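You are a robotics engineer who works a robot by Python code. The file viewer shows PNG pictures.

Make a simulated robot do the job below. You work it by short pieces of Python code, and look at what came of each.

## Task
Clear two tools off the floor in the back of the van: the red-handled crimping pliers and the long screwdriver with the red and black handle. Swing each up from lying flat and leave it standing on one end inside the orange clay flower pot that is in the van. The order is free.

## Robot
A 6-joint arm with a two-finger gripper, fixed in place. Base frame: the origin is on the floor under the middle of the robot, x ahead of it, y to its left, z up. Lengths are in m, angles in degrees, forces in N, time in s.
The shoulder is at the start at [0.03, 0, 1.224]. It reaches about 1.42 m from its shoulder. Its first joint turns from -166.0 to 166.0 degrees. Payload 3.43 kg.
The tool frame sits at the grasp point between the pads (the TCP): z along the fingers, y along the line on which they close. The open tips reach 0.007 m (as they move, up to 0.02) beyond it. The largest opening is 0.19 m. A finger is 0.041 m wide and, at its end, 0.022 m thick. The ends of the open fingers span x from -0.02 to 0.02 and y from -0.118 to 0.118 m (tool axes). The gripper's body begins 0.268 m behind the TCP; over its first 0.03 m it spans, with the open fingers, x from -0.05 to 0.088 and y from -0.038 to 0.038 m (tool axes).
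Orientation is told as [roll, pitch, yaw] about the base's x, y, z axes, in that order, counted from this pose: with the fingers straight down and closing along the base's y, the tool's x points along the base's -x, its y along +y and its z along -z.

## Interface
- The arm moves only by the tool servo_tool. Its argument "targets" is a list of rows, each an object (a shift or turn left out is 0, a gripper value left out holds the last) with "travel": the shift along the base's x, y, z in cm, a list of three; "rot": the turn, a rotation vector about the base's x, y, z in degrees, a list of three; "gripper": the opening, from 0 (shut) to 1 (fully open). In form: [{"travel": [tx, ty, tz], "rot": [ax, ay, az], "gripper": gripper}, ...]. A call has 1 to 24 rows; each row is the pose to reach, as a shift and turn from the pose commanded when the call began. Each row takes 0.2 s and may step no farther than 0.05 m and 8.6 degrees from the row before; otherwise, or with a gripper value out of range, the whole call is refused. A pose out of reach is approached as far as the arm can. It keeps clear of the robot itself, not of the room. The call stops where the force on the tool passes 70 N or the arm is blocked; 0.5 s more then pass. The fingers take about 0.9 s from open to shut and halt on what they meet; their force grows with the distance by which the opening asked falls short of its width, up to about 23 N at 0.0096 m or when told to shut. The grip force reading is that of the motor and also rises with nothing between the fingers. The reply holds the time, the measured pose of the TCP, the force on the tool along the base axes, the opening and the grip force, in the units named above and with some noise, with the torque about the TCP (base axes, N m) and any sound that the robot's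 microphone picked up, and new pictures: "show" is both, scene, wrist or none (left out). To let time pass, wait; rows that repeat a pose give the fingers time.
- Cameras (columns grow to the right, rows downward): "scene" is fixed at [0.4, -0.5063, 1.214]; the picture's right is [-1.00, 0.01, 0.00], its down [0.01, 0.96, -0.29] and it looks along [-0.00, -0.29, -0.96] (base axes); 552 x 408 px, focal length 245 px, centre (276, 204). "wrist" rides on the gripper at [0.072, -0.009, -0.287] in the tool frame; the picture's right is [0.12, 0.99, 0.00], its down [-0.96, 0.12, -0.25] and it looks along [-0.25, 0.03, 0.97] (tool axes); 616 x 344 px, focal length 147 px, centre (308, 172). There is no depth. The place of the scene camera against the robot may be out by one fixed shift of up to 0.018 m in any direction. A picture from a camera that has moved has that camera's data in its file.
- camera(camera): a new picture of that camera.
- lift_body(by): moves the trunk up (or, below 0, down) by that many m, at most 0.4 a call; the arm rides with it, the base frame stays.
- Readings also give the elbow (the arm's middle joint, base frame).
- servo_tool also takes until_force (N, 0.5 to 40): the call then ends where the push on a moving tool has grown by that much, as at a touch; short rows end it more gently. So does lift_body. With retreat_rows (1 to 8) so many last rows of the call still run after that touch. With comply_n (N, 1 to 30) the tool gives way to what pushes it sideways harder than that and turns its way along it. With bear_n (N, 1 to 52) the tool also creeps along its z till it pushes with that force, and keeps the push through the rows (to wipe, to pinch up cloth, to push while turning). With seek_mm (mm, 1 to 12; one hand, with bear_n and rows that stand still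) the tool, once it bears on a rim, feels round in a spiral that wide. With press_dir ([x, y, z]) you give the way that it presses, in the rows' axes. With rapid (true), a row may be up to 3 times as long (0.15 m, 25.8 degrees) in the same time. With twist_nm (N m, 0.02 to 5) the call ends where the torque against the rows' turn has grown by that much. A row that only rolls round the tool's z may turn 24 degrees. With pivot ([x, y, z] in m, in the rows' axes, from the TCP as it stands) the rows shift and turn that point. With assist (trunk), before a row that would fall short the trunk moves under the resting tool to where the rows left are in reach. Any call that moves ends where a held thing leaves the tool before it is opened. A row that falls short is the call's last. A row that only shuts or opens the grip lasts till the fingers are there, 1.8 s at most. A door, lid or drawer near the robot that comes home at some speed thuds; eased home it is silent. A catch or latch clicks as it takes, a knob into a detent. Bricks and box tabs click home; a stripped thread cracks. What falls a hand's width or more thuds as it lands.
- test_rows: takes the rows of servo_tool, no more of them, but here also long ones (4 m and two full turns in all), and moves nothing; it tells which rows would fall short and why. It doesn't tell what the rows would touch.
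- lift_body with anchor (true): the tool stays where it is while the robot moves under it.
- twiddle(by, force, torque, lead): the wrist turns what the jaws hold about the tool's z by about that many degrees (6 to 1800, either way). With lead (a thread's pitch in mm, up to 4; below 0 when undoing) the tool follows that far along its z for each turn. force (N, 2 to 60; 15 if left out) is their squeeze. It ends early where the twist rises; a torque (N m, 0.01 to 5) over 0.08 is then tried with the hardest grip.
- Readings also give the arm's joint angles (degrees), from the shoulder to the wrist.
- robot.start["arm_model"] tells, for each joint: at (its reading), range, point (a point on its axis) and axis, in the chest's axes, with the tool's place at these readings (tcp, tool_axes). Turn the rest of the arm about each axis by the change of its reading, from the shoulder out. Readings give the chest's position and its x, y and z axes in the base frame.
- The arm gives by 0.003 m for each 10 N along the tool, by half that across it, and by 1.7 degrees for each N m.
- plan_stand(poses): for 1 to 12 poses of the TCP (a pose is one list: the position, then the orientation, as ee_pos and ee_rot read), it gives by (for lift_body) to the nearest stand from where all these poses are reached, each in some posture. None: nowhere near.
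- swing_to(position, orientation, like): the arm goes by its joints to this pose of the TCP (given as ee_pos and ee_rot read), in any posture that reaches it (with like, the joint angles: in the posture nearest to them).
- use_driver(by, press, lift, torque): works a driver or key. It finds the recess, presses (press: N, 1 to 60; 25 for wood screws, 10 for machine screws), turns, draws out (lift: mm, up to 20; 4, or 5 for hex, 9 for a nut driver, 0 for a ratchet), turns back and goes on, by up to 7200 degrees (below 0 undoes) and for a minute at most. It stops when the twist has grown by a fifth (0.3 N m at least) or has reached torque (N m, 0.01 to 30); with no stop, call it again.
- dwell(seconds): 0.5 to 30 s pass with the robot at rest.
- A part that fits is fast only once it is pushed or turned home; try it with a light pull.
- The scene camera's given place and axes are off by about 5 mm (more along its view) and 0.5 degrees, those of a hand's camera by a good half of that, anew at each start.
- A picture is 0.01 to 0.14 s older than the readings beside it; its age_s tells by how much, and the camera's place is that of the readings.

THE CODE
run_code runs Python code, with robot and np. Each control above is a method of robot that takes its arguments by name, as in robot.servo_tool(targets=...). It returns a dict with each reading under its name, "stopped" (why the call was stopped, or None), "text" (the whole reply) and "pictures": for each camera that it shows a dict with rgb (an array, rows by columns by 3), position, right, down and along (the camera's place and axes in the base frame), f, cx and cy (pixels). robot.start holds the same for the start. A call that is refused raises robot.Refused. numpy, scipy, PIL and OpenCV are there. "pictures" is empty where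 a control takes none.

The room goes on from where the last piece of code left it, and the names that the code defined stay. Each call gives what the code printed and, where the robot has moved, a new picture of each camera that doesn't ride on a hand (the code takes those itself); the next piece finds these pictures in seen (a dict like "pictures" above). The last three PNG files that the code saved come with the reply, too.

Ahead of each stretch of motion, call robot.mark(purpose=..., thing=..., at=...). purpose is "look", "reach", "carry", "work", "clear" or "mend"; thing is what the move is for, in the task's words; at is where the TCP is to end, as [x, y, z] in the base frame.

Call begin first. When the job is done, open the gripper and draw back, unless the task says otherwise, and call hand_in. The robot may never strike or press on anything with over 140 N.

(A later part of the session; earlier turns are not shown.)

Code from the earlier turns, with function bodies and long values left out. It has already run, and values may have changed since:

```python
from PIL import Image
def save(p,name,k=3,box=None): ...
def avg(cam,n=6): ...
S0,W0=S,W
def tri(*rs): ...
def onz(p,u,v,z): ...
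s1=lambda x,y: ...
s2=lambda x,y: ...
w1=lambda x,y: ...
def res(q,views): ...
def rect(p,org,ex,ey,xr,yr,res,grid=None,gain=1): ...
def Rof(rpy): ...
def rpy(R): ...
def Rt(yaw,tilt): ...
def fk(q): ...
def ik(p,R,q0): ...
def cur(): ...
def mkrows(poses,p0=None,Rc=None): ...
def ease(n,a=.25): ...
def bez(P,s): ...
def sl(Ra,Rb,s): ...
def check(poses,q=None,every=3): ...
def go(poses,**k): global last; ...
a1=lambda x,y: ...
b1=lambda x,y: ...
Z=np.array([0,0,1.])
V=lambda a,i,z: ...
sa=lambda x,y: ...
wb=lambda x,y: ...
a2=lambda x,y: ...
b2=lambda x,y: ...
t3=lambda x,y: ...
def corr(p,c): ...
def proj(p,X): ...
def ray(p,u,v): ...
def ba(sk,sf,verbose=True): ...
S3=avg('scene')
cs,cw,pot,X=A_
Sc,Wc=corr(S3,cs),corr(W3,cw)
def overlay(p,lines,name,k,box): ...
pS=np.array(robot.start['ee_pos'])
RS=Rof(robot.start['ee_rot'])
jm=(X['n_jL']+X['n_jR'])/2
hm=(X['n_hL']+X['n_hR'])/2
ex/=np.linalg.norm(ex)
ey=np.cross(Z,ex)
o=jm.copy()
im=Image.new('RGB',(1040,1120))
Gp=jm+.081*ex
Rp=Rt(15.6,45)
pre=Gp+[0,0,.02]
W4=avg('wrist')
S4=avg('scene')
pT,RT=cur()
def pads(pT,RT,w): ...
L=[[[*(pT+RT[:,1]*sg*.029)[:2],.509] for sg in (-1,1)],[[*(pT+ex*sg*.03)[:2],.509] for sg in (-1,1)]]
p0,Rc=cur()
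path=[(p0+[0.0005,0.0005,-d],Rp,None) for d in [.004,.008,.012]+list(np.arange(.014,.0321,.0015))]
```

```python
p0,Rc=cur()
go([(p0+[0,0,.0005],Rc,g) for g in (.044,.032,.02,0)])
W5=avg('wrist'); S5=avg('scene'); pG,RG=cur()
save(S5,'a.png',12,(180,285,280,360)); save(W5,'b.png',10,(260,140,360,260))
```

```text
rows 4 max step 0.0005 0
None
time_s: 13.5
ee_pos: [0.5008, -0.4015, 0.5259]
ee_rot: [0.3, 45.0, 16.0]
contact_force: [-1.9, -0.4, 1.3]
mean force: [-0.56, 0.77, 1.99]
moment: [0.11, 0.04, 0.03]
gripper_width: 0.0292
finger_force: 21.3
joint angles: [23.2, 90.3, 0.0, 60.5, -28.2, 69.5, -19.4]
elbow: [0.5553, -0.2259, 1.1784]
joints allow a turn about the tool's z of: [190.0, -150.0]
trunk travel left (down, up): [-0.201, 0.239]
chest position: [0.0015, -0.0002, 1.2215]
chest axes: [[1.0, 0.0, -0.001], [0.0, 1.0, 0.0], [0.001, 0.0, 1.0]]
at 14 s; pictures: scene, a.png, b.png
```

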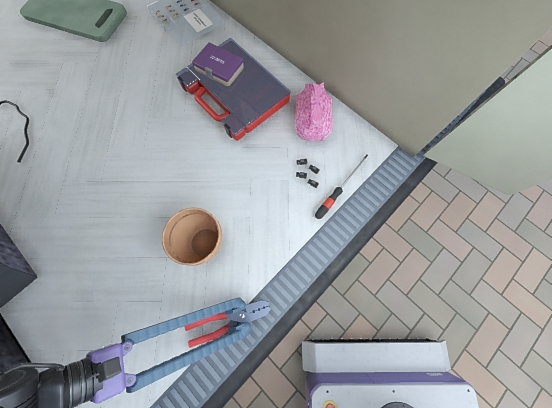

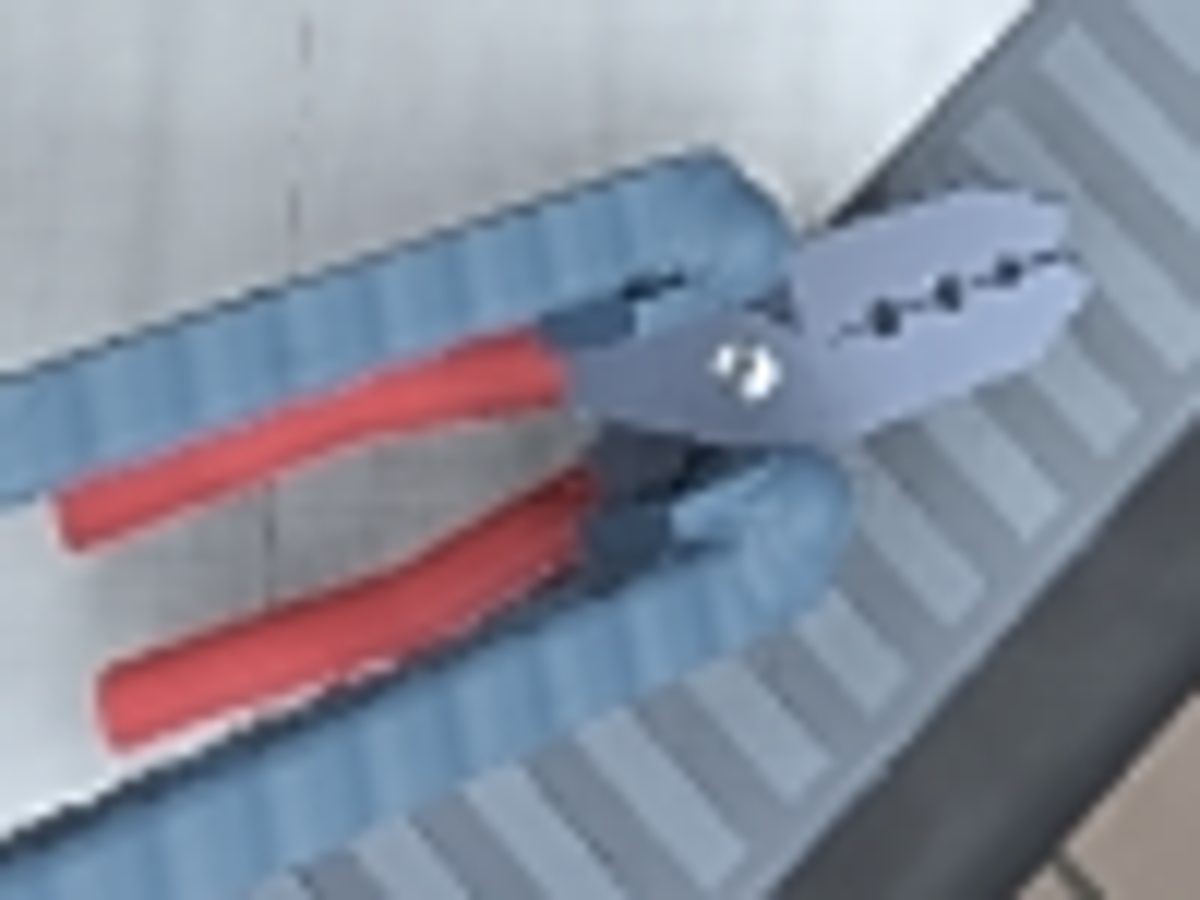

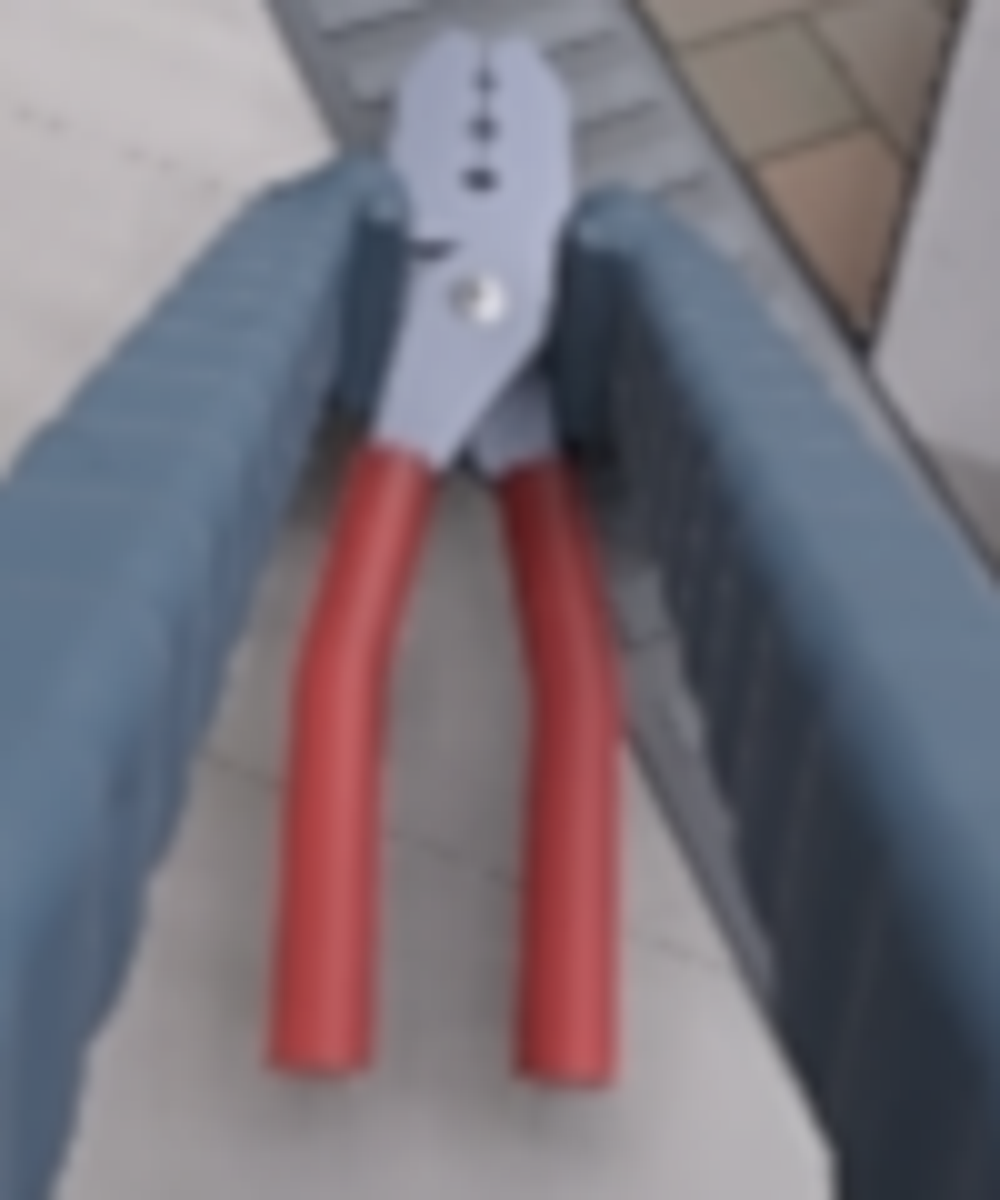

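```python
PC=np.array([.606,-.600,0])
robot.mark(purpose='carry',thing='red-handled crimping pliers',at=[.612,-.594,.587])
p0,Rc=cur()
go([(p0+np.array([.004,-.01,.06])*s,Rc,0) for s in ease(5,.4)])
W6=avg('wrist'); S6=avg('scene'); p6,R6=cur()
save(S6,'a.png',10,(165,280,285,370)); save(W6,'b.png',10,(260,140,360,260))
```

```text
rows 5 max step 0.0203 0
stopped in row 4: the held thing left the tool; the commanded pose is now the measured one
time_s: 14.6
ee_pos: [0.5057, -0.4092, 0.5743]
ee_rot: [-0.1, 44.4, 15.8]
contact_force: [0.6, 0.1, 0.7]
moment: [0.0, -0.05, 0.04]
gripper_width: 0.0004
finger_force: 20.4
joint angles: [23.6, 85.2, 0.0, 65.2, -28.4, 69.1, -19.6]
elbow: [0.5538, -0.2303, 1.2268]
joints allow a turn about the tool's z of: [190.0, -150.0]
trunk travel left (down, up): [-0.201, 0.239]
chest position: [0.0014, -0.0001, 1.2216]
chest axes: [[1.0, 0.0, -0.0009], [0.0, 1.0, -0.0001], [0.0009, 0.0001, 1.0]]
stopped in row 4: the held thing left the tool; the commanded pose is now the measured one
at 15 s; pictures: scene, a.png, b.png
```

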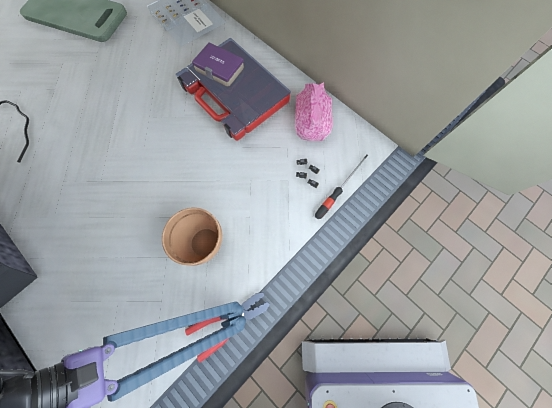

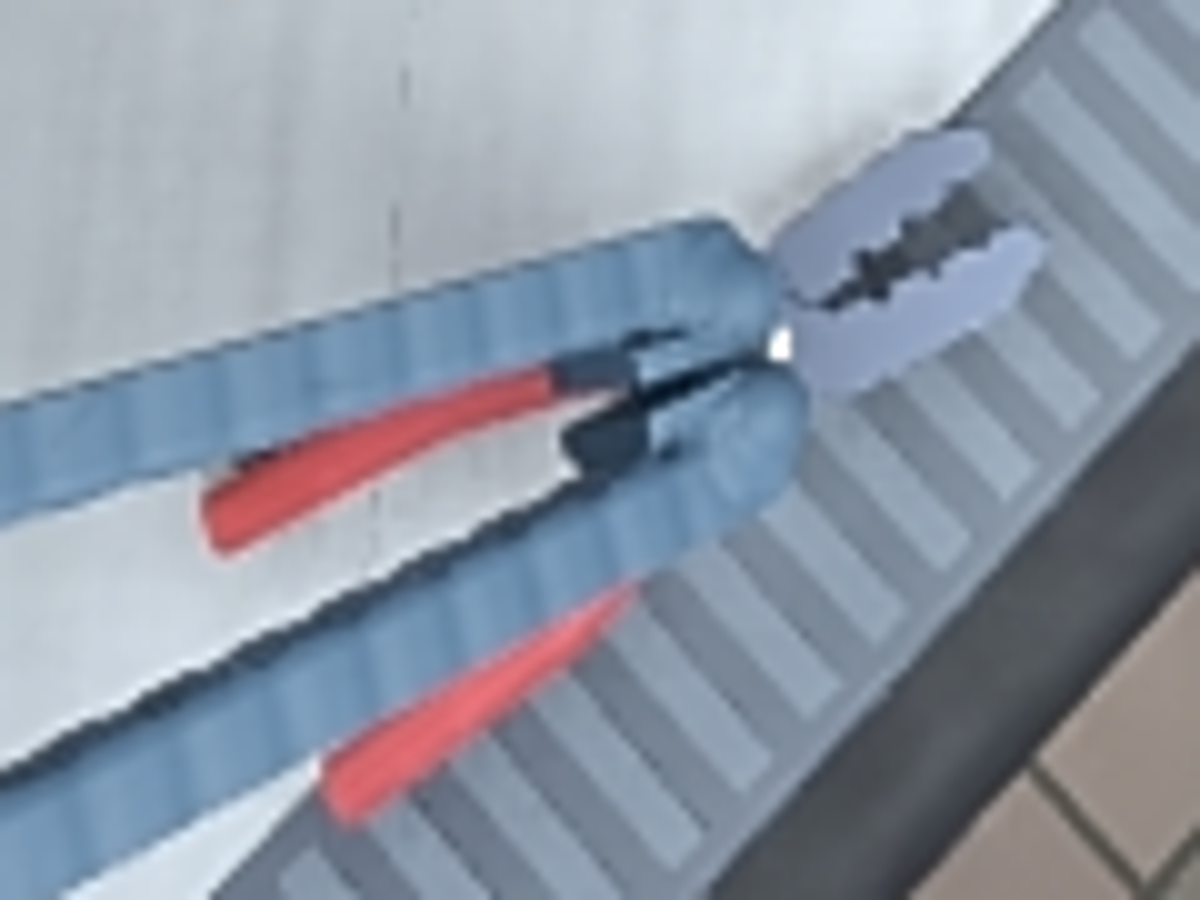

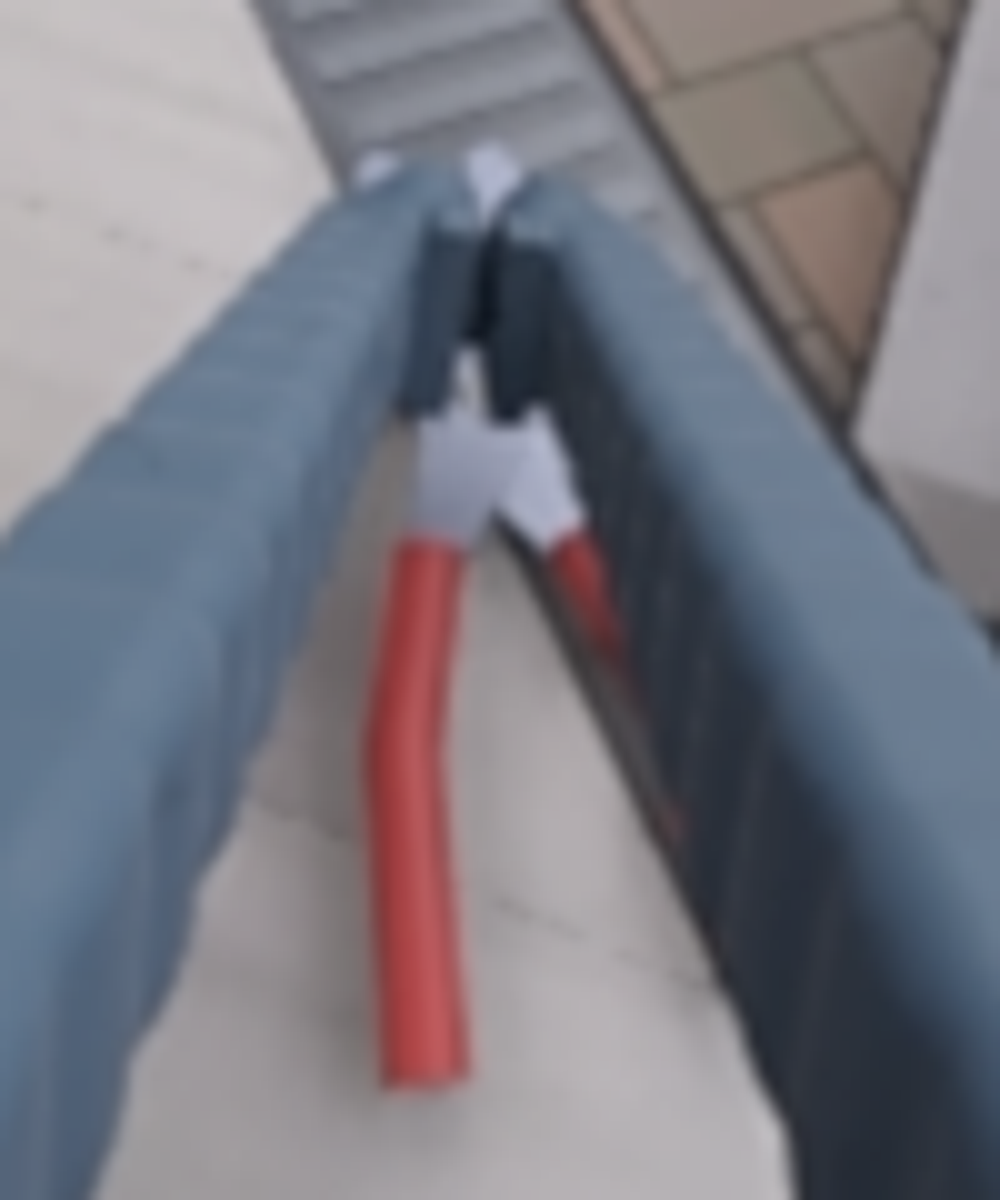

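```python
W6=avg('wrist'); S6=avg('scene')
save(S6,'a.png',10,(165,280,285,370))
Sc,Wc=corr(S6,cs),corr(W6,cw)
f=lambda x,y:(165+x/10,280+y/10); g=lambda x,y:(260+x/10,140+y/10)
print(tri(ray(Sc,*f(209,523)),ray(Wc,*g(427,1088))),tri(ray(Sc,*f(1042,238)),ray(Wc,*g(487,145))),tri(ray(Sc,*f(988,143)),ray(Wc,*g(378,153))))
hL=onz(Sc,*f(209,523),.512); hR=onz(Sc,*f(331,800),.512); jm=(onz(Sc,*f(988,143),.505)+onz(Sc,*f(1042,238),.505))/2
hm=(hL+hR)/2; ex=hm-jm; ex[2]=0; print(np.linalg.norm(ex)); ex/=np.linalg.norm(ex); ey=np.cross(Z,ex); yaw=np.degrees(np.arctan2(ex[1],ex[0])); print(jm,hm,yaw,np.linalg.norm(hL-hR))
# shape when shut
e0=np.array([np.cos(np.radians(18)),np.sin(np.radians(18)),0]); o=onz(corr(S5,cs),180+1078/12,285+255/12,.509)
im=Image.new('RGB',(1040,800)); im.paste(rect(corr(S5,cs),o,e0,np.cross(Z,e0),(-.02,.24),(-.05,.05),.00025,.01),(0,0)); im.paste(rect(corr(W5,cw),o,e0,np.cross(Z,e0),(-.02,.24),(-.05,.05),.00025,.01),(0,400)); im.save('b.png')
```

```text
(array([ 0.63632349, -0.36825806,  0.51489   ]), [0.0009091016455471098, 0.0009091016455469626]) (array([ 0.42343979, -0.43481489,  0.50844164]), [0.00017943422234338528, 0.00017943422234333273]) (array([ 0.4382064 , -0.45935576,  0.50954333]), [0.00041772143968007395, 0.0004177214396800338])
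0.2178654366690219
[ 0.43091564 -0.44667775  0.505     ] [ 0.6192738  -0.33719465  0.512     ] 30.16727748232304 0.07265789432704643
at 15 s; pictures: a.png, b.png
```

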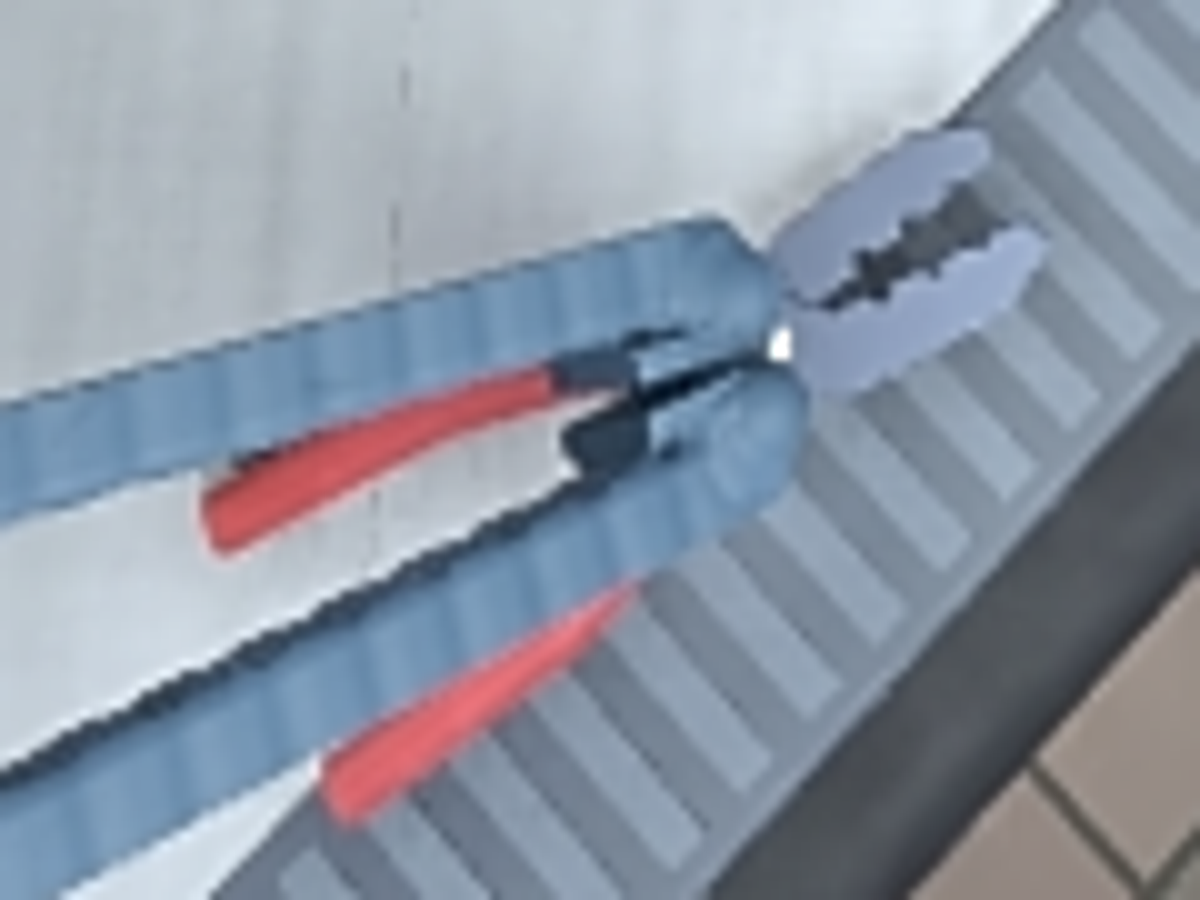

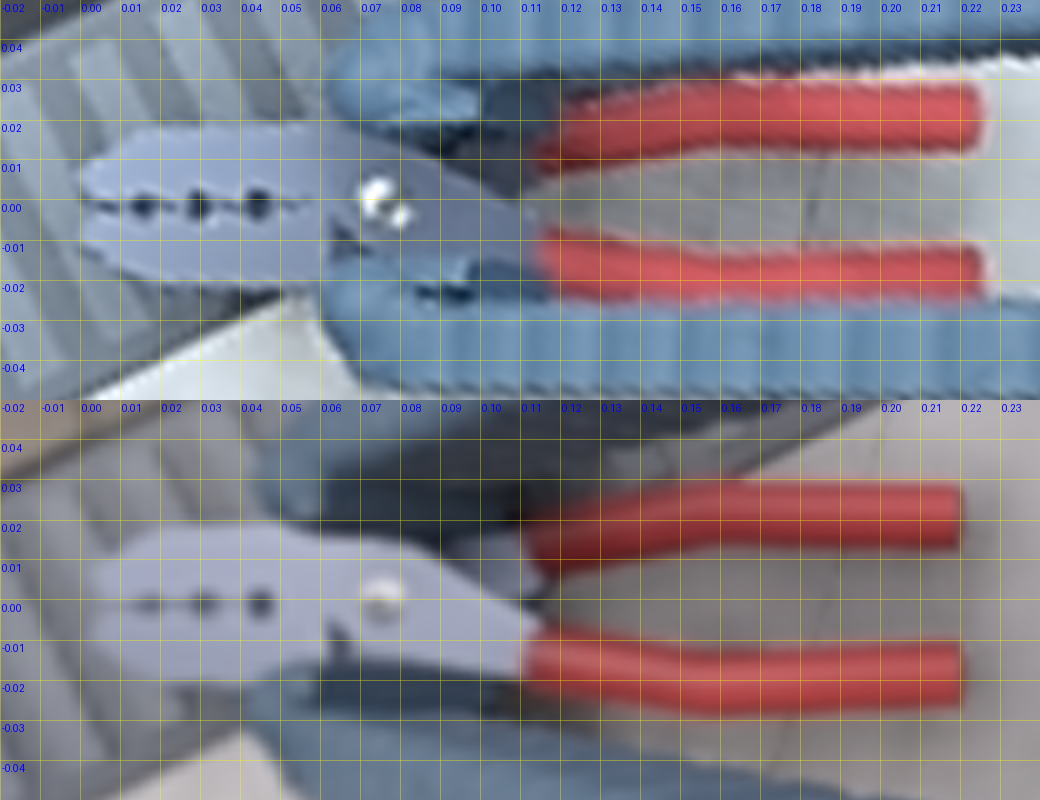

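```python
Gp=jm+.170*ex; Gp[2]=.521; Rp=Rt(yaw,3)
robot.mark(purpose='mend',thing='red-handled crimping pliers',at=Gp.tolist())
p0,Rc=cur(); pre=Gp+[0,0,.024]
path=[(bez([p0,pre+[0,0,.03],pre],s),sl(Rc,Rp,s),.1*min(1,.15+s*1.5)) for s in ease(9,.3)]
check(path,every=2)
go(path)
W7=avg('wrist'); S7=avg('scene'); pT,RT=cur()
L=[[[*(pT+RT[:,1]*sg*.05)[:2],.511] for sg in (-1,1)],[[*(pT+ex*sg)[:2],.509] for sg in (-.17,.05)]]
overlay(corr(S7,cs),pads(pT,RT,.1)+L,'a.png',10,(165,280,285,370)); overlay(corr(W7,cw),pads(pT,RT,.1)+L,'b.png',9,(255,85,365,215))
```

```text
0 [ 0.51  -0.406  0.574] [ 23.  85.   0.  66. -28.  68. -20.] 0.0 elb [ 0.55 -0.23  1.23] wr [ 0.78 -0.33  0.88] walls 0.97 0.19
2 [ 0.539 -0.387  0.573] [ 23.  79.   0.  76. -27.  55. -22.] 0.0 elb [ 0.55 -0.23  1.29] wr [ 0.76 -0.32  0.92] walls 0.96 0.2
4 [ 0.565 -0.37   0.565] [ 25.  73.   0.  88. -25.  36. -27.] 0.0 elb [ 0.53 -0.24  1.34] wr [ 0.7  -0.32  0.95] walls 0.92 0.24
6 [ 0.577 -0.362  0.552] [ 29.  70.   0.  97. -21.  18. -38.] 0.0 elb [ 0.51 -0.27  1.37] wr [ 0.63 -0.34  0.96] walls 0.86 0.3
8 [ 0.578 -0.361  0.545] [ 32.  70.   0. 100. -14.  11. -49.] 0.0 elb [ 0.5  -0.29  1.38] wr [ 0.6  -0.35  0.96] walls 0.82 0.33
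rows 9 max step 0.0203 6.94
None
time_s: 16.9
ee_pos: [0.5789, -0.3622, 0.5458]
ee_rot: [0.1, 3.2, 30.4]
contact_force: [-0.2, -0.4, -0.3]
moment: [0.02, -0.04, -0.01]
gripper_width: 0.1002
finger_force: 0.1
joint angles: [31.7, 69.7, 0.0, 100.7, -14.2, 11.3, -48.0]
elbow: [0.4984, -0.2895, 1.3775]
joints allow a turn about the tool's z of: [220.0, -120.0]
trunk travel left (down, up): [-0.201, 0.239]
chest position: [0.0013, -0.0005, 1.2215]
chest axes: [[1.0, 0.0, -0.0008], [0.0, 1.0, 0.0002], [0.0008, -0.0002, 1.0]]
at 17 s; pictures: scene, a.png, b.png
```

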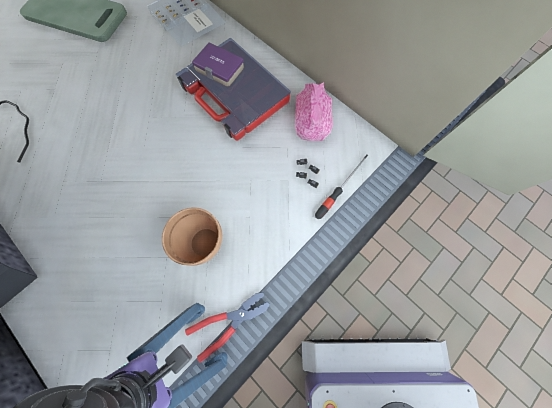

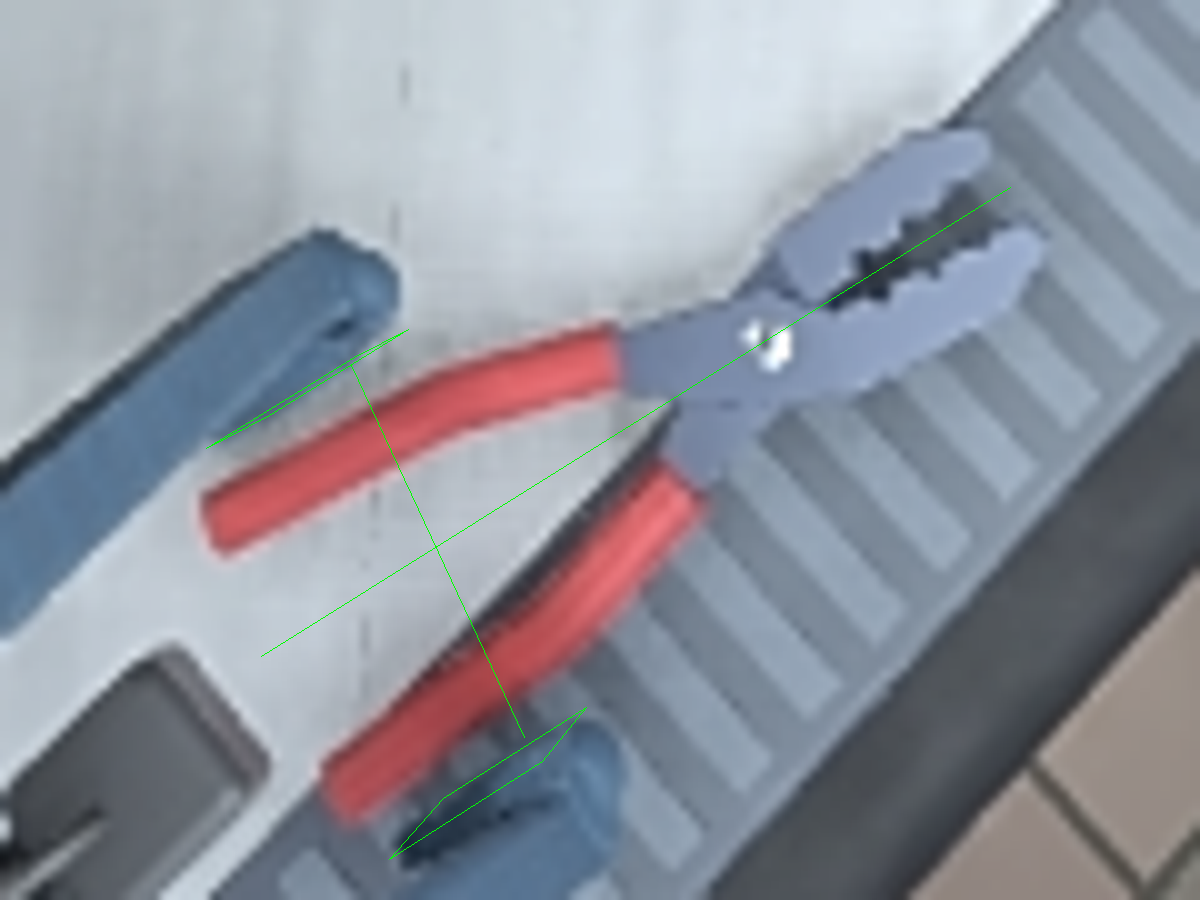

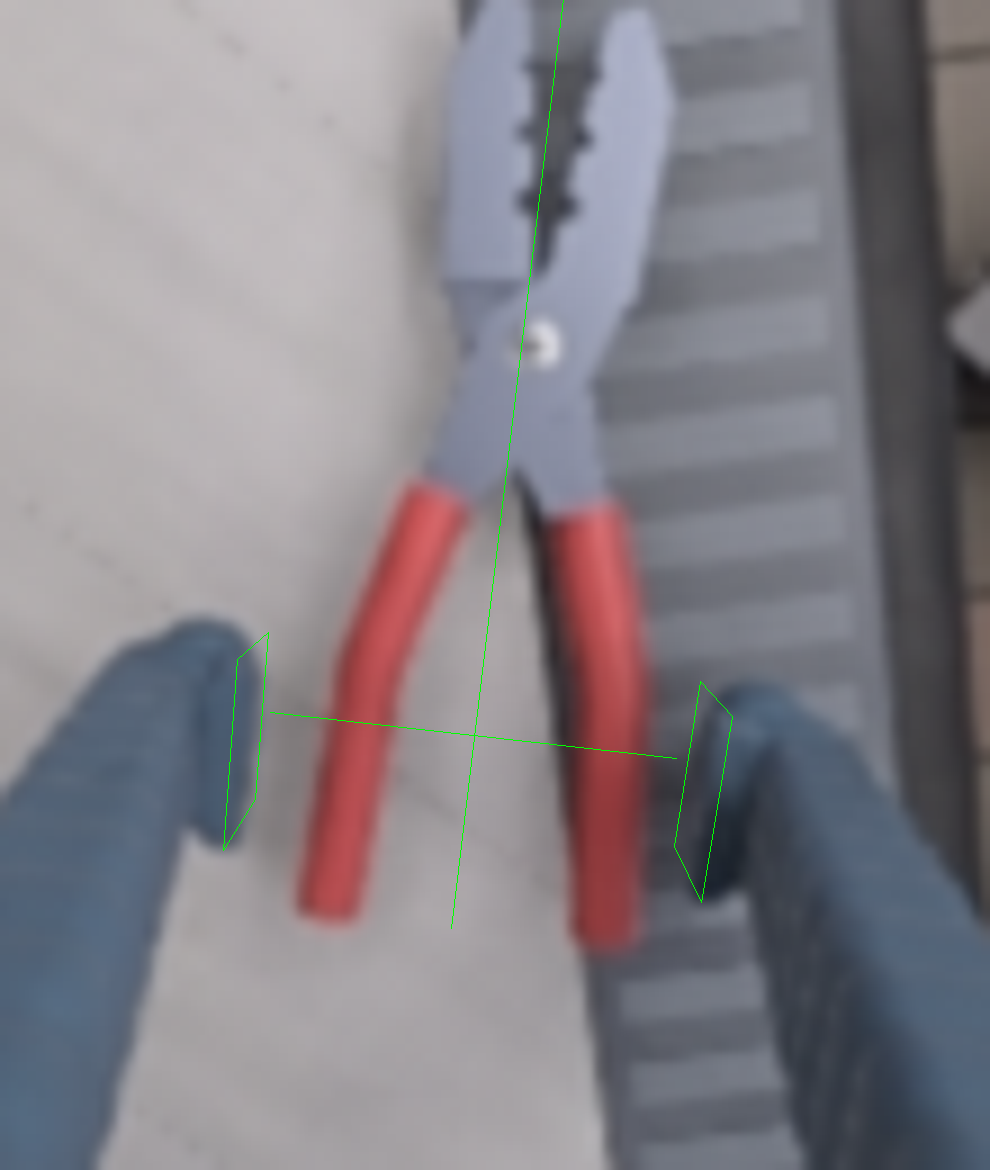

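```python
h=lambda x,y:(255+x/9,85+y/9); S7c,W7c,W6c=corr(S7,cs),corr(W7,cw),corr(W6,cw)
print('Lend',tri(ray(W6c,*g(427,1088)),ray(W7c,*h(328,920))))
print('Lred',tri(ray(W6c,*g(431,542)),ray(W7c,*h(441,494))),tri(ray(S7c,*f(617,355)),ray(W7c,*h(441,494))))
print('Rred',tri(ray(W6c,*g(567,540)),ray(W7c,*h(586,510))),tri(ray(S7c,*f(683,484)),ray(W7c,*h(586,510))))
print('Rjaw',tri(ray(W6c,*g(487,145)),ray(W7c,*h(630,12))))
p0,Rc=cur(); off=.002*ey+.002*ex
path=[(p0+off*min(1,d/.008)+[0,0,-d],Rp,None) for d in [.004,.008,.012,.016,.020]+list(np.arange(.022,.0351,.0015))]
go(path,until_force=2.5)
```

```text
Lend (array([ 0.6359888 , -0.365991  ,  0.51997022]), [0.0016095158875637438, 0.001609515887563633])
Lred (array([ 0.53774615, -0.40446525,  0.52092992]), [0.0014308951913111715, 0.0014308951913113307]) (array([ 0.53788898, -0.40439566,  0.49226815]), [0.0006804716959988936, 0.0006804716959990344])
Rred (array([ 0.52010263, -0.37599266,  0.50807722]), [0.002520515024515516, 0.0025205150245154536]) (array([ 0.51895386, -0.37291851,  0.4924853 ]), [0.0004570682572806393, 0.0004570682572805419])
Rjaw (array([ 0.43229897, -0.4316765 ,  0.52074127]), [0.0007244236746758373, 0.0007244236746757389])
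rows 14 max step 0.0042 0.32
stopped in row 13: the force on the tool changed by as much as was asked; the commanded pose now lies on the row's line, as far along as the tool got
time_s: 20.0
ee_pos: [0.5791, -0.3588, 0.5177]
ee_rot: [-0.2, 2.6, 30.3]
contact_force: [-1.7, -0.2, 0.9]
moment: [-0.09, -0.01, -0.07]
gripper_width: 0.1002
finger_force: 0.1
joint angles: [31.6, 72.4, 0.0, 99.4, -15.0, 9.6, -47.0]
elbow: [0.5048, -0.293, 1.3526]
joints allow a turn about the tool's z of: [220.0, -130.0]
trunk travel left (down, up): [-0.201, 0.239]
chest position: [0.0014, -0.0003, 1.2215]
chest axes: [[1.0, 0.0, -0.0009], [0.0, 1.0, 0.0001], [0.0009, -0.0001, 1.0]]
stopped in row 13: the force on the tool changed by as much as was asked; the commanded pose now lies on the row's line, as far along as the tool got
at 20 s; pictures: scene
```

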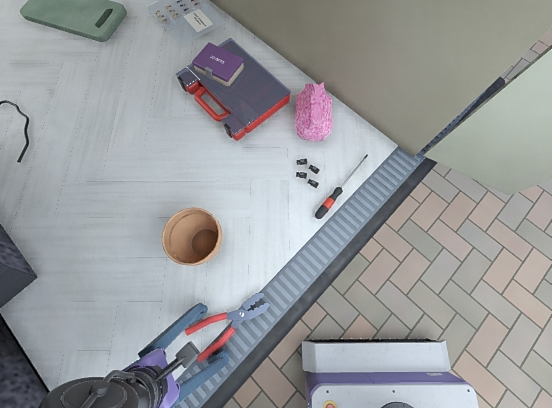

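```python
p0,Rc=cur()
go([(p0+[0,0,dz],Rc,g) for g,dz in ((.085,.001),(.074,.0016),(.064,.002),(.054,.0022),(.04,.0022),(0,.0022))])
W8=avg('wrist'); S8=avg('scene'); pG,RG=cur()
save(S8,'a.png',10,(165,280,285,370)); save(W8,'b.png',8,(255,70,365,215))
```

```text
rows 6 max step 0.001 0
None
time_s: 22.3
ee_pos: [0.5771, -0.3597, 0.5192]
ee_rot: [-0.1, 2.9, 30.3]
contact_force: [0.6, 0.0, 1.3]
mean force: [1.52, 0.34, 1.99]
moment: [-0.01, 0.0, -0.01]
gripper_width: 0.0588
finger_force: 22.5
joint angles: [31.5, 72.2, 0.0, 99.5, -15.9, 9.8, -46.0]
elbow: [0.5067, -0.2913, 1.3583]
joints allow a turn about the tool's z of: [220.0, -130.0]
trunk travel left (down, up): [-0.201, 0.239]
chest position: [0.0014, -0.0003, 1.2215]
chest axes: [[1.0, 0.0, -0.0009], [0.0, 1.0, 0.0], [0.0009, 0.0, 1.0]]
heard: thud
at 22 s; pictures: scene, a.png, b.png
```

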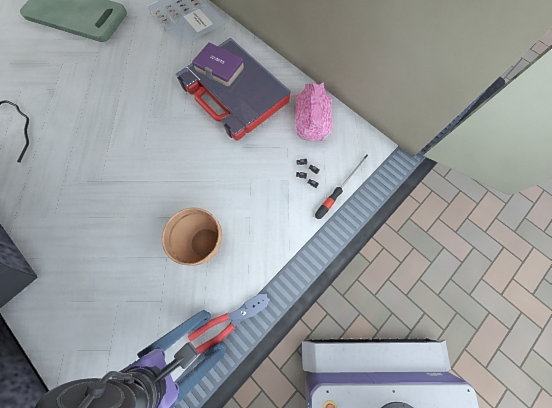

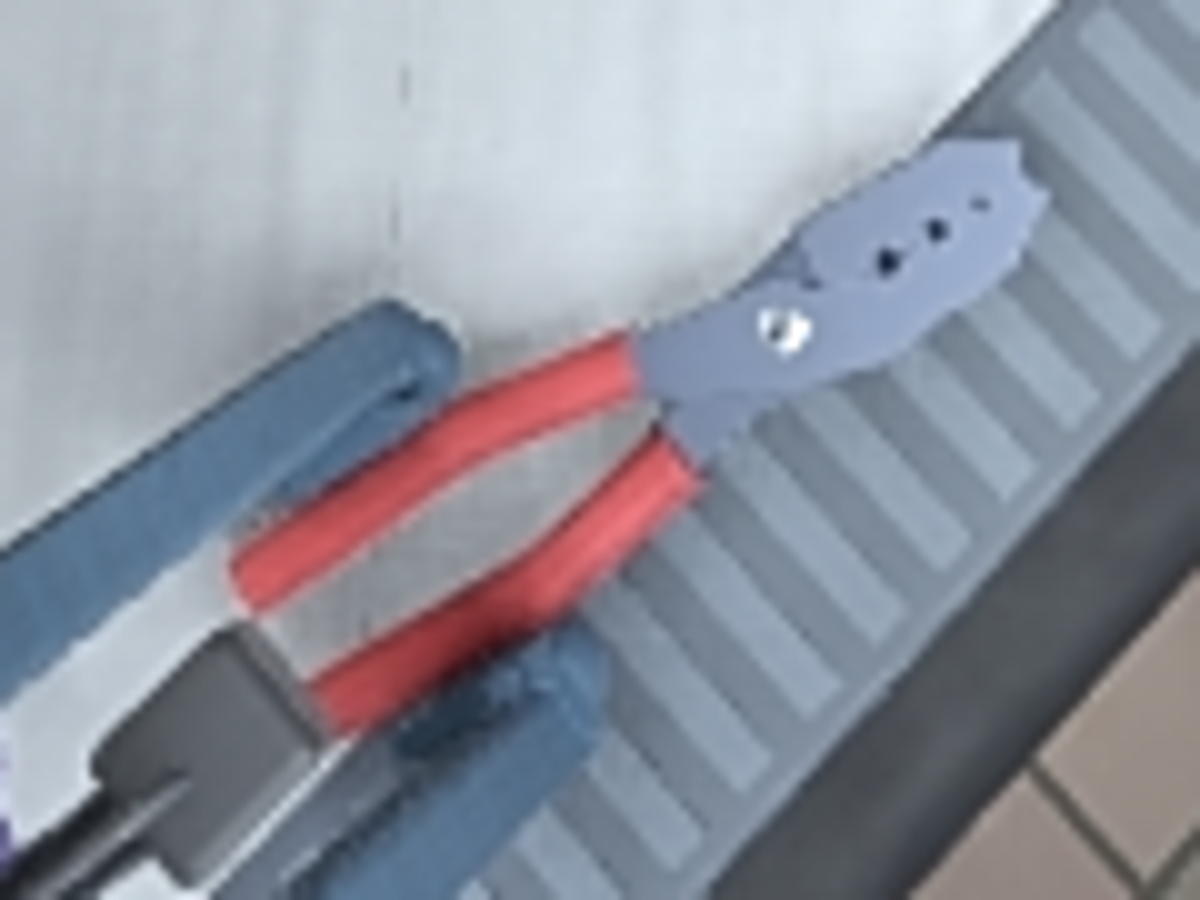

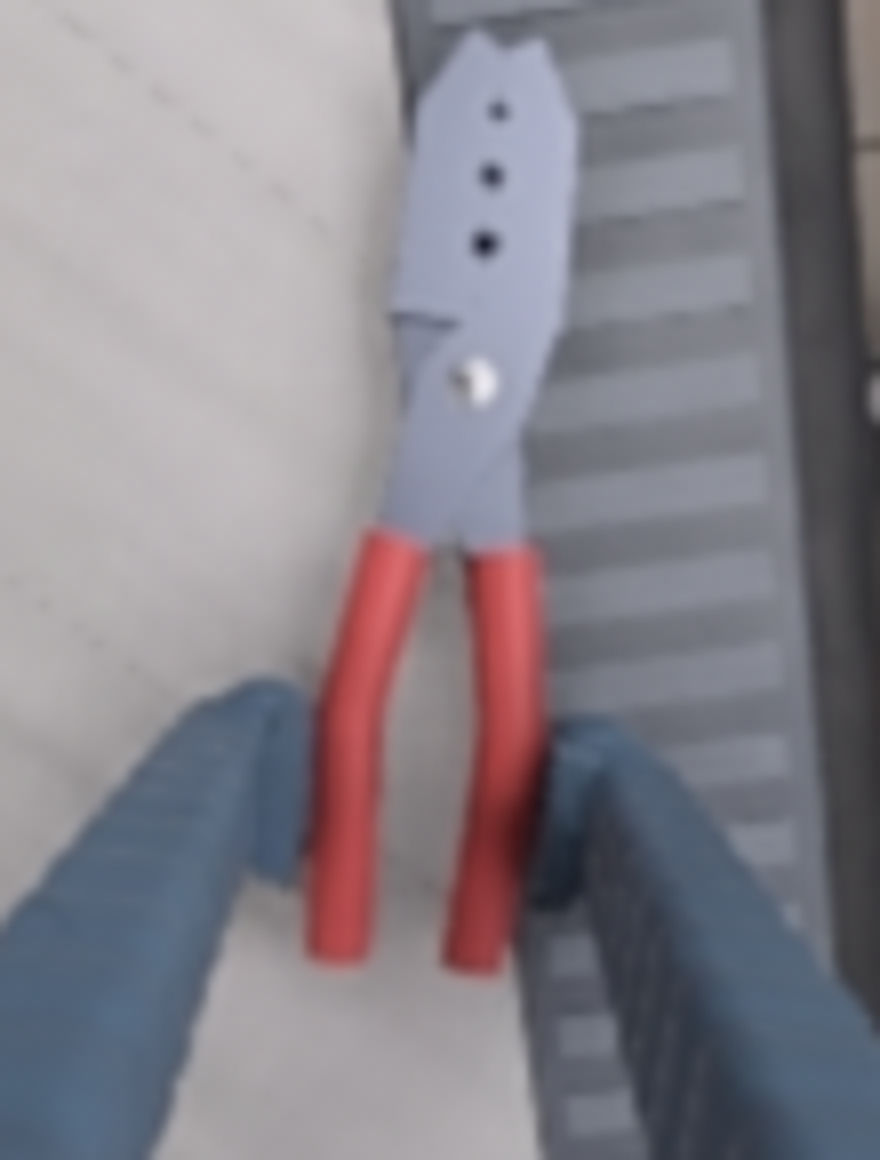

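```python
tipW=onz(corr(W8,cw),255+510/8,70+35/8,.506); tipS=onz(corr(S8,cs),*f(1035,167),.506); print(tipW,tipS)
tip0=(tipW+tipS)/2; tip0[2]=.504; tipT=RG.T@(tip0-pG); print(tipT)
def pose_tip(tip,R): return tip-R@tipT
def swing(s):  # 0..1: tip near the floor, hand tilts back by 45 deg
    R=Rt(30.3+(48-30.3)*min(1,s*2),2.9-45*s); tip=tip0+np.array([.045,-.05,0])*min(1,s*1.6)+[0,0,.012*min(1,s*4)]
    return pose_tip(tip,R),R,0
path=[swing(s) for s in ease(14,.35)]
q=check(path,every=1); rows=mkrows(path)
```

```text
[ 0.4303782  -0.44818083  0.506     ] [ 0.42547444 -0.45258573  0.506     ]
[ 0.17355556 -0.00299139  0.02401669]
0 [ 0.577 -0.36   0.521] [ 32.  72.   0.  99. -13.  10. -50.] 0.0 elb [ 0.5  -0.29  1.35] wr [ 0.59 -0.35  0.94] walls 0.82 0.34
1 [ 0.577 -0.36   0.527] [ 33.  71.   0. 101.  -5.   8. -59.] 0.0 elb [ 0.5  -0.3   1.36] wr [ 0.58 -0.36  0.94] walls 0.81 0.35
2 [ 0.577 -0.36   0.538] [ 34.  70.   0. 102.  13.   7. -81.] 0.0 elb [ 0.49 -0.31  1.37] wr [ 0.57 -0.37  0.95] walls 0.79 0.37
3 [ 0.576 -0.36   0.552] [  37.   69.    0.  104.   43.    7. -116.] 0.0 elb [ 0.47 -0.33  1.39] wr [ 0.55 -0.38  0.97] walls 0.77 0.39
4 [ 0.574 -0.363  0.569] [  40.   67.    0.  106.   63.   11. -142.] 0.0 elb [ 0.45 -0.35  1.4 ] wr [ 0.52 -0.41  0.98] walls 0.73 0.43
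5 [ 0.57  -0.367  0.583] [  43.   67.    0.  106.   66.   16. -153.] 0.0 elb [ 0.42 -0.37  1.41] wr [ 0.49 -0.44  0.98] walls 0.69 0.47
6 [ 0.566 -0.373  0.597] [  47.   67.    0.  105.   63.   22. -156.] 0.0 elb [ 0.4  -0.4   1.41] wr [ 0.47 -0.48  0.99] walls 0.65 0.51
7 [ 0.569 -0.387  0.61 ] [  51.   67.    0.  102.   61.   28. -157.] 0.0 elb [ 0.37 -0.42  1.4 ] wr [ 0.45 -0.52  0.99] walls 0.61 0.55
8 [ 0.564 -0.395  0.622] [  54.   68.    0.  100.   60.   34. -159.] 0.0 elb [ 0.35 -0.44  1.4 ] wr [ 0.43 -0.55  0.98] walls 0.57 0.59
9 [ 0.558 -0.401  0.633] [  57.   69.    0.   99.   59.   39. -161.] 0.0 elb [ 0.33 -0.46  1.39] wr [ 0.4  -0.57  0.98] walls 0.53 0.63
10 [ 0.553 -0.407  0.641] [  59.   70.    0.   97.   58.   43. -161.] 0.0 elb [ 0.31 -0.47  1.38] wr [ 0.38 -0.6   0.97] walls 0.5 0.66
11 [ 0.549 -0.411  0.646] [  61.   71.    0.   96.   58.   46. -162.] 0.0 elb [ 0.3  -0.48  1.37] wr [ 0.37 -0.61  0.96] walls 0.48 0.68
12 [ 0.547 -0.414  0.649] [  62.   71.    0.   95.   57.   48. -162.] 0.0 elb [ 0.29 -0.49  1.37] wr [ 0.36 -0.62  0.96] walls 0.47 0.69
13 [ 0.546 -0.415  0.65 ] [  62.   71.    0.   94.   57.   49. -162.] 0.0 elb [ 0.29 -0.49  1.36] wr [ 0.36 -0.62  0.96] walls 0.47 0.69
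rows 14 max step 0.0197 6.29
at 22 s; pictures: none, as the robot has not moved
```

```python
for phi in (10,20,30,40):
    d=np.array([np.cos(np.radians(phi)),np.sin(np.radians(phi)),0]); print('phi',phi)
    R=Rt(phi,-72); q=check([(pose_tip(PC+[0,0,.65],R),R,0),(pose_tip(PC+.015*d+[0,0,.503],R),R,0)],[62,71,0,94,57,49,-150],1)
print('sd'); q=check([([.4,-.7,.72],Rt(45,-40),0),([.212,-.753,.515],Rt(50,-20),0),([.23,-.73,.6],Rt(50,-20),0)],q,1)
for phi in (20,30):
    check([([.6,-.6,.62],Rt(phi-180,55),0)],[70,80,0,70,50,70,30],1)
def swing(s):
    R=Rt(30.3+(34-30.3)*s,2.9-45*s); tip=tip0+np.array([.05,-.06,0])*min(1,s*2.5)+[0,0,.012*min(1,s*5)]
    return pose_tip(tip,R),R,0
path=[swing(s) for s in ease(14,.35)]
q=check(path,every=1); rows=mkrows(path)
```

```text
phi 10
0 [ 0.636 -0.592  0.822] [  72.   72.    0.   95.   94.   71. -166.] 0.0 elb [ 0.2  -0.53  1.36] wr [ 0.25 -0.66  0.95] walls 0.36 0.8
1 [ 0.651 -0.589  0.675] [  71.   86.    0.   83.   96.   71. -169.] 0.0 elb [ 0.22 -0.54  1.22] wr [ 0.26 -0.66  0.8 ] walls 0.37 0.79
phi 20
0 [ 0.634 -0.587  0.822] [  72.   74.    0.   85.   81.   74. -158.] 0.0 elb [ 0.2  -0.53  1.34] wr [ 0.26 -0.72  0.95] walls 0.33 0.83
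1 [ 0.648 -0.582  0.675] [  71.   88.    0.   72.   83.   73. -159.] 0.0 elb [ 0.22 -0.54  1.19] wr [ 0.28 -0.72  0.8 ] walls 0.34 0.82
phi 30
0 [ 0.631 -0.582  0.822] [  72.   78.    0.   72.   71.   80. -150.] 0.0 elb [ 0.21 -0.54  1.3 ] wr [ 0.29 -0.78  0.95] walls 0.3 0.86
1 [ 0.644 -0.575  0.675] [  71.   92.    0.   58.   72.   79. -150.] 0.0 elb [ 0.22 -0.54  1.16] wr [ 0.3  -0.77  0.8 ] walls 0.32 0.84
phi 40
0 [ 0.628 -0.578  0.822] [  70.   83.    0.   57.   63.   89. -143.] 0.0 elb [ 0.22 -0.54  1.25] wr [ 0.33 -0.83  0.95] walls 0.29 0.87
1 [ 0.639 -0.568  0.675] [  70.   99.    0.   39.   64.   89. -141.] 0.0 elb [ 0.22 -0.52  1.09] wr [ 0.34 -0.82  0.8 ] walls 0.31 0.85
sd
0 [ 0.4  -0.7   0.72] [  78.   77.    0.   56.   34.   74. -141.] 0.0 elb [ 0.14 -0.55  1.3 ] wr [ 0.21 -0.89  1.04] walls 0.17 0.99
1 [ 0.212 -0.753  0.515] [  84.   86.    0.   57.   18.   53. -147.] 0.0 elb [ 0.09 -0.57  1.22] wr [ 0.12 -0.86  0.9 ] walls 0.13 1.03
2 [ 0.23 -0.73  0.6 ] [  83.   76.    0.   69.   19.   50. -147.] 0.0 elb [ 0.1  -0.56  1.32] wr [ 0.14 -0.84  0.99] walls 0.16 1.0
0 [ 0.6  -0.6   0.62] [71. 83.  0. 77. 76. 58. 24.] 0.0 elb [ 0.22 -0.54  1.25] wr [ 0.28 -0.72  0.86] walls 0.34 0.82
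0 [ 0.6  -0.6   0.62] [70. 86.  0. 65. 63. 64. 32.] 0.0 elb [ 0.22 -0.54  1.21] wr [ 0.31 -0.77  0.86] walls 0.32 0.84
0 [ 0.578 -0.361  0.521] [ 32.  72.   0.  99. -12.  10. -50.] 0.0 elb [ 0.5  -0.29  1.35] wr [ 0.59 -0.35  0.94] walls 0.82 0.34
1 [ 0.582 -0.366  0.528] [ 33.  72.   0. 100.  -5.   9. -59.] 0.0 elb [ 0.49 -0.3   1.36] wr [ 0.59 -0.36  0.94] walls 0.81 0.35
2 [ 0.588 -0.375  0.539] [ 35.  71.   0. 100.  10.   9. -75.] 0.0 elb [ 0.48 -0.32  1.37] wr [ 0.58 -0.38  0.95] walls 0.79 0.37
3 [ 0.595 -0.387  0.554] [ 37.  69.   0. 100.  30.  10. -98.] 0.0 elb [ 0.47 -0.33  1.38] wr [ 0.56 -0.41  0.97] walls 0.76 0.4
4 [ 0.604 -0.403  0.569] [  41.   68.    0.  100.   48.   13. -119.] 0.0 elb [ 0.45 -0.35  1.39] wr [ 0.54 -0.44  0.98] walls 0.72 0.43
5 [ 0.613 -0.421  0.583] [  44.   68.    0.   99.   57.   17. -131.] 0.0 elb [ 0.42 -0.38  1.39] wr [ 0.52 -0.48  0.98] walls 0.68 0.48
6 [ 0.608 -0.425  0.597] [  47.   68.    0.  100.   67.   21. -144.] 0.0 elb [ 0.4 -0.4  1.4] wr [ 0.49 -0.5   0.99] walls 0.64 0.52
7 [ 0.601 -0.428  0.61 ] [  51.   67.    0.  101.   72.   26. -153.] 0.0 elb [ 0.37 -0.42  1.4 ] wr [ 0.46 -0.52  0.99] walls 0.6 0.56
8 [ 0.593 -0.432  0.622] [  54.   68.    0.  101.   74.   31. -158.] 0.0 elb [ 0.35 -0.44  1.4 ] wr [ 0.42 -0.54  0.98] walls 0.56 0.59
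9 [ 0.585 -0.436  0.633] [  57.   68.    0.  101.   74.   36. -161.] 0.0 elb [ 0.32 -0.46  1.39] wr [ 0.39 -0.56  0.98] walls 0.53 0.63
10 [ 0.579 -0.44   0.641] [  60.   69.    0.  100.   73.   39. -163.] 0.0 elb [ 0.31 -0.47  1.38] wr [ 0.37 -0.58  0.97] walls 0.5 0.66
11 [ 0.574 -0.443  0.646] [  61.   70.    0.  100.   73.   42. -164.] 0.0 elb [ 0.29 -0.48  1.38] wr [ 0.35 -0.59  0.96] walls 0.48 0.68
12 [ 0.571 -0.444  0.649] [  62.   70.    0.   99.   72.   44. -165.] 0.0 elb [ 0.28 -0.49  1.37] wr [ 0.34 -0.6   0.96] walls 0.47 0.69
13 [ 0.57  -0.445  0.65 ] [  63.   70.    0.   99.   72.   44. -165.] 0.0 elb [ 0.28 -0.49  1.37] wr [ 0.34 -0.6   0.96] walls 0.47 0.69
rows 14 max step 0.0247 4.96
at 22 s; pictures: none, as the robot has not moved
```

```python
robot.mark(purpose='carry',thing='red-handled crimping pliers',at=[.644,-.575,.675])
def sm(x): x=min(1,max(0,x)); return x*x*(3-2*x)
def swing(s):
    R=Rt(30.3+(43-30.3)*s,2.9-38*s); tip=tip0+np.array([.05,-.06,0])*sm((s-.1)/.9)+[0,0,.014*min(1,s*4)]
    return pose_tip(tip,R),R,0
path=[swing(s) for s in ease(13,.35)]
q=check(path,every=2)
go(path)
W9=avg('wrist'); S9=avg('scene'); p9,R9=cur()
save(S9,'a.png',8,(150,240,285,370)); save(W9,'b.png',8,(255,70,365,215))
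```

```text
0 [ 0.577 -0.359  0.521] [ 32.  72.   0. 100. -13.  10. -50.] 0.0 elb [ 0.5  -0.29  1.36] wr [ 0.59 -0.35  0.94] walls 0.82 0.34
2 [ 0.573 -0.357  0.539] [ 34.  70.   0. 103.  13.   6. -79.] 0.0 elb [ 0.49 -0.31  1.38] wr [ 0.56 -0.36  0.95] walls 0.79 0.37
4 [ 0.572 -0.363  0.57 ] [  39.   67.    0.  107.   71.   10. -144.] 0.0 elb [ 0.45 -0.34  1.4 ] wr [ 0.52 -0.4   0.98] walls 0.73 0.43
6 [ 0.577 -0.383  0.595] [  46.   66.    0.  106.   74.   19. -156.] 0.0 elb [ 0.4  -0.39  1.41] wr [ 0.47 -0.46  0.99] walls 0.66 0.5
8 [ 0.578 -0.407  0.619] [  53.   67.    0.  102.   68.   30. -158.] 0.0 elb [ 0.36 -0.43  1.4 ] wr [ 0.43 -0.53  0.99] walls 0.58 0.58
10 [ 0.573 -0.419  0.633] [  57.   68.    0.   99.   64.   37. -159.] 0.0 elb [ 0.33 -0.46  1.39] wr [ 0.41 -0.57  0.98] walls 0.53 0.63
12 [ 0.57  -0.421  0.637] [  58.   69.    0.   98.   63.   39. -160.] 0.0 elb [ 0.32 -0.46  1.39] wr [ 0.4  -0.58  0.98] walls 0.52 0.64
rows 13 max step 0.0174 4.74
None
time_s: 25.9
ee_pos: [0.5703, -0.4201, 0.639]
ee_rot: [0.5, -35.3, 42.4]
contact_force: [0.9, -0.3, -2.0]
moment: [0.02, 0.01, -0.02]
gripper_width: 0.0588
finger_force: 21.8
joint angles: [57.9, 68.9, 0.0, 98.0, 62.6, 39.6, -158.9]
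elbow: [0.3204, -0.4624, 1.3872]
joints allow a turn about the tool's z of: [330.0, -10.0]
trunk travel left (down, up): [-0.201, 0.239]
chest position: [0.0011, -0.0004, 1.2215]
chest axes: [[1.0, 0.0, -0.0007], [0.0, 1.0, 0.0001], [0.0007, -0.0001, 1.0]]
at 26 s; pictures: scene, a.png, b.png
```

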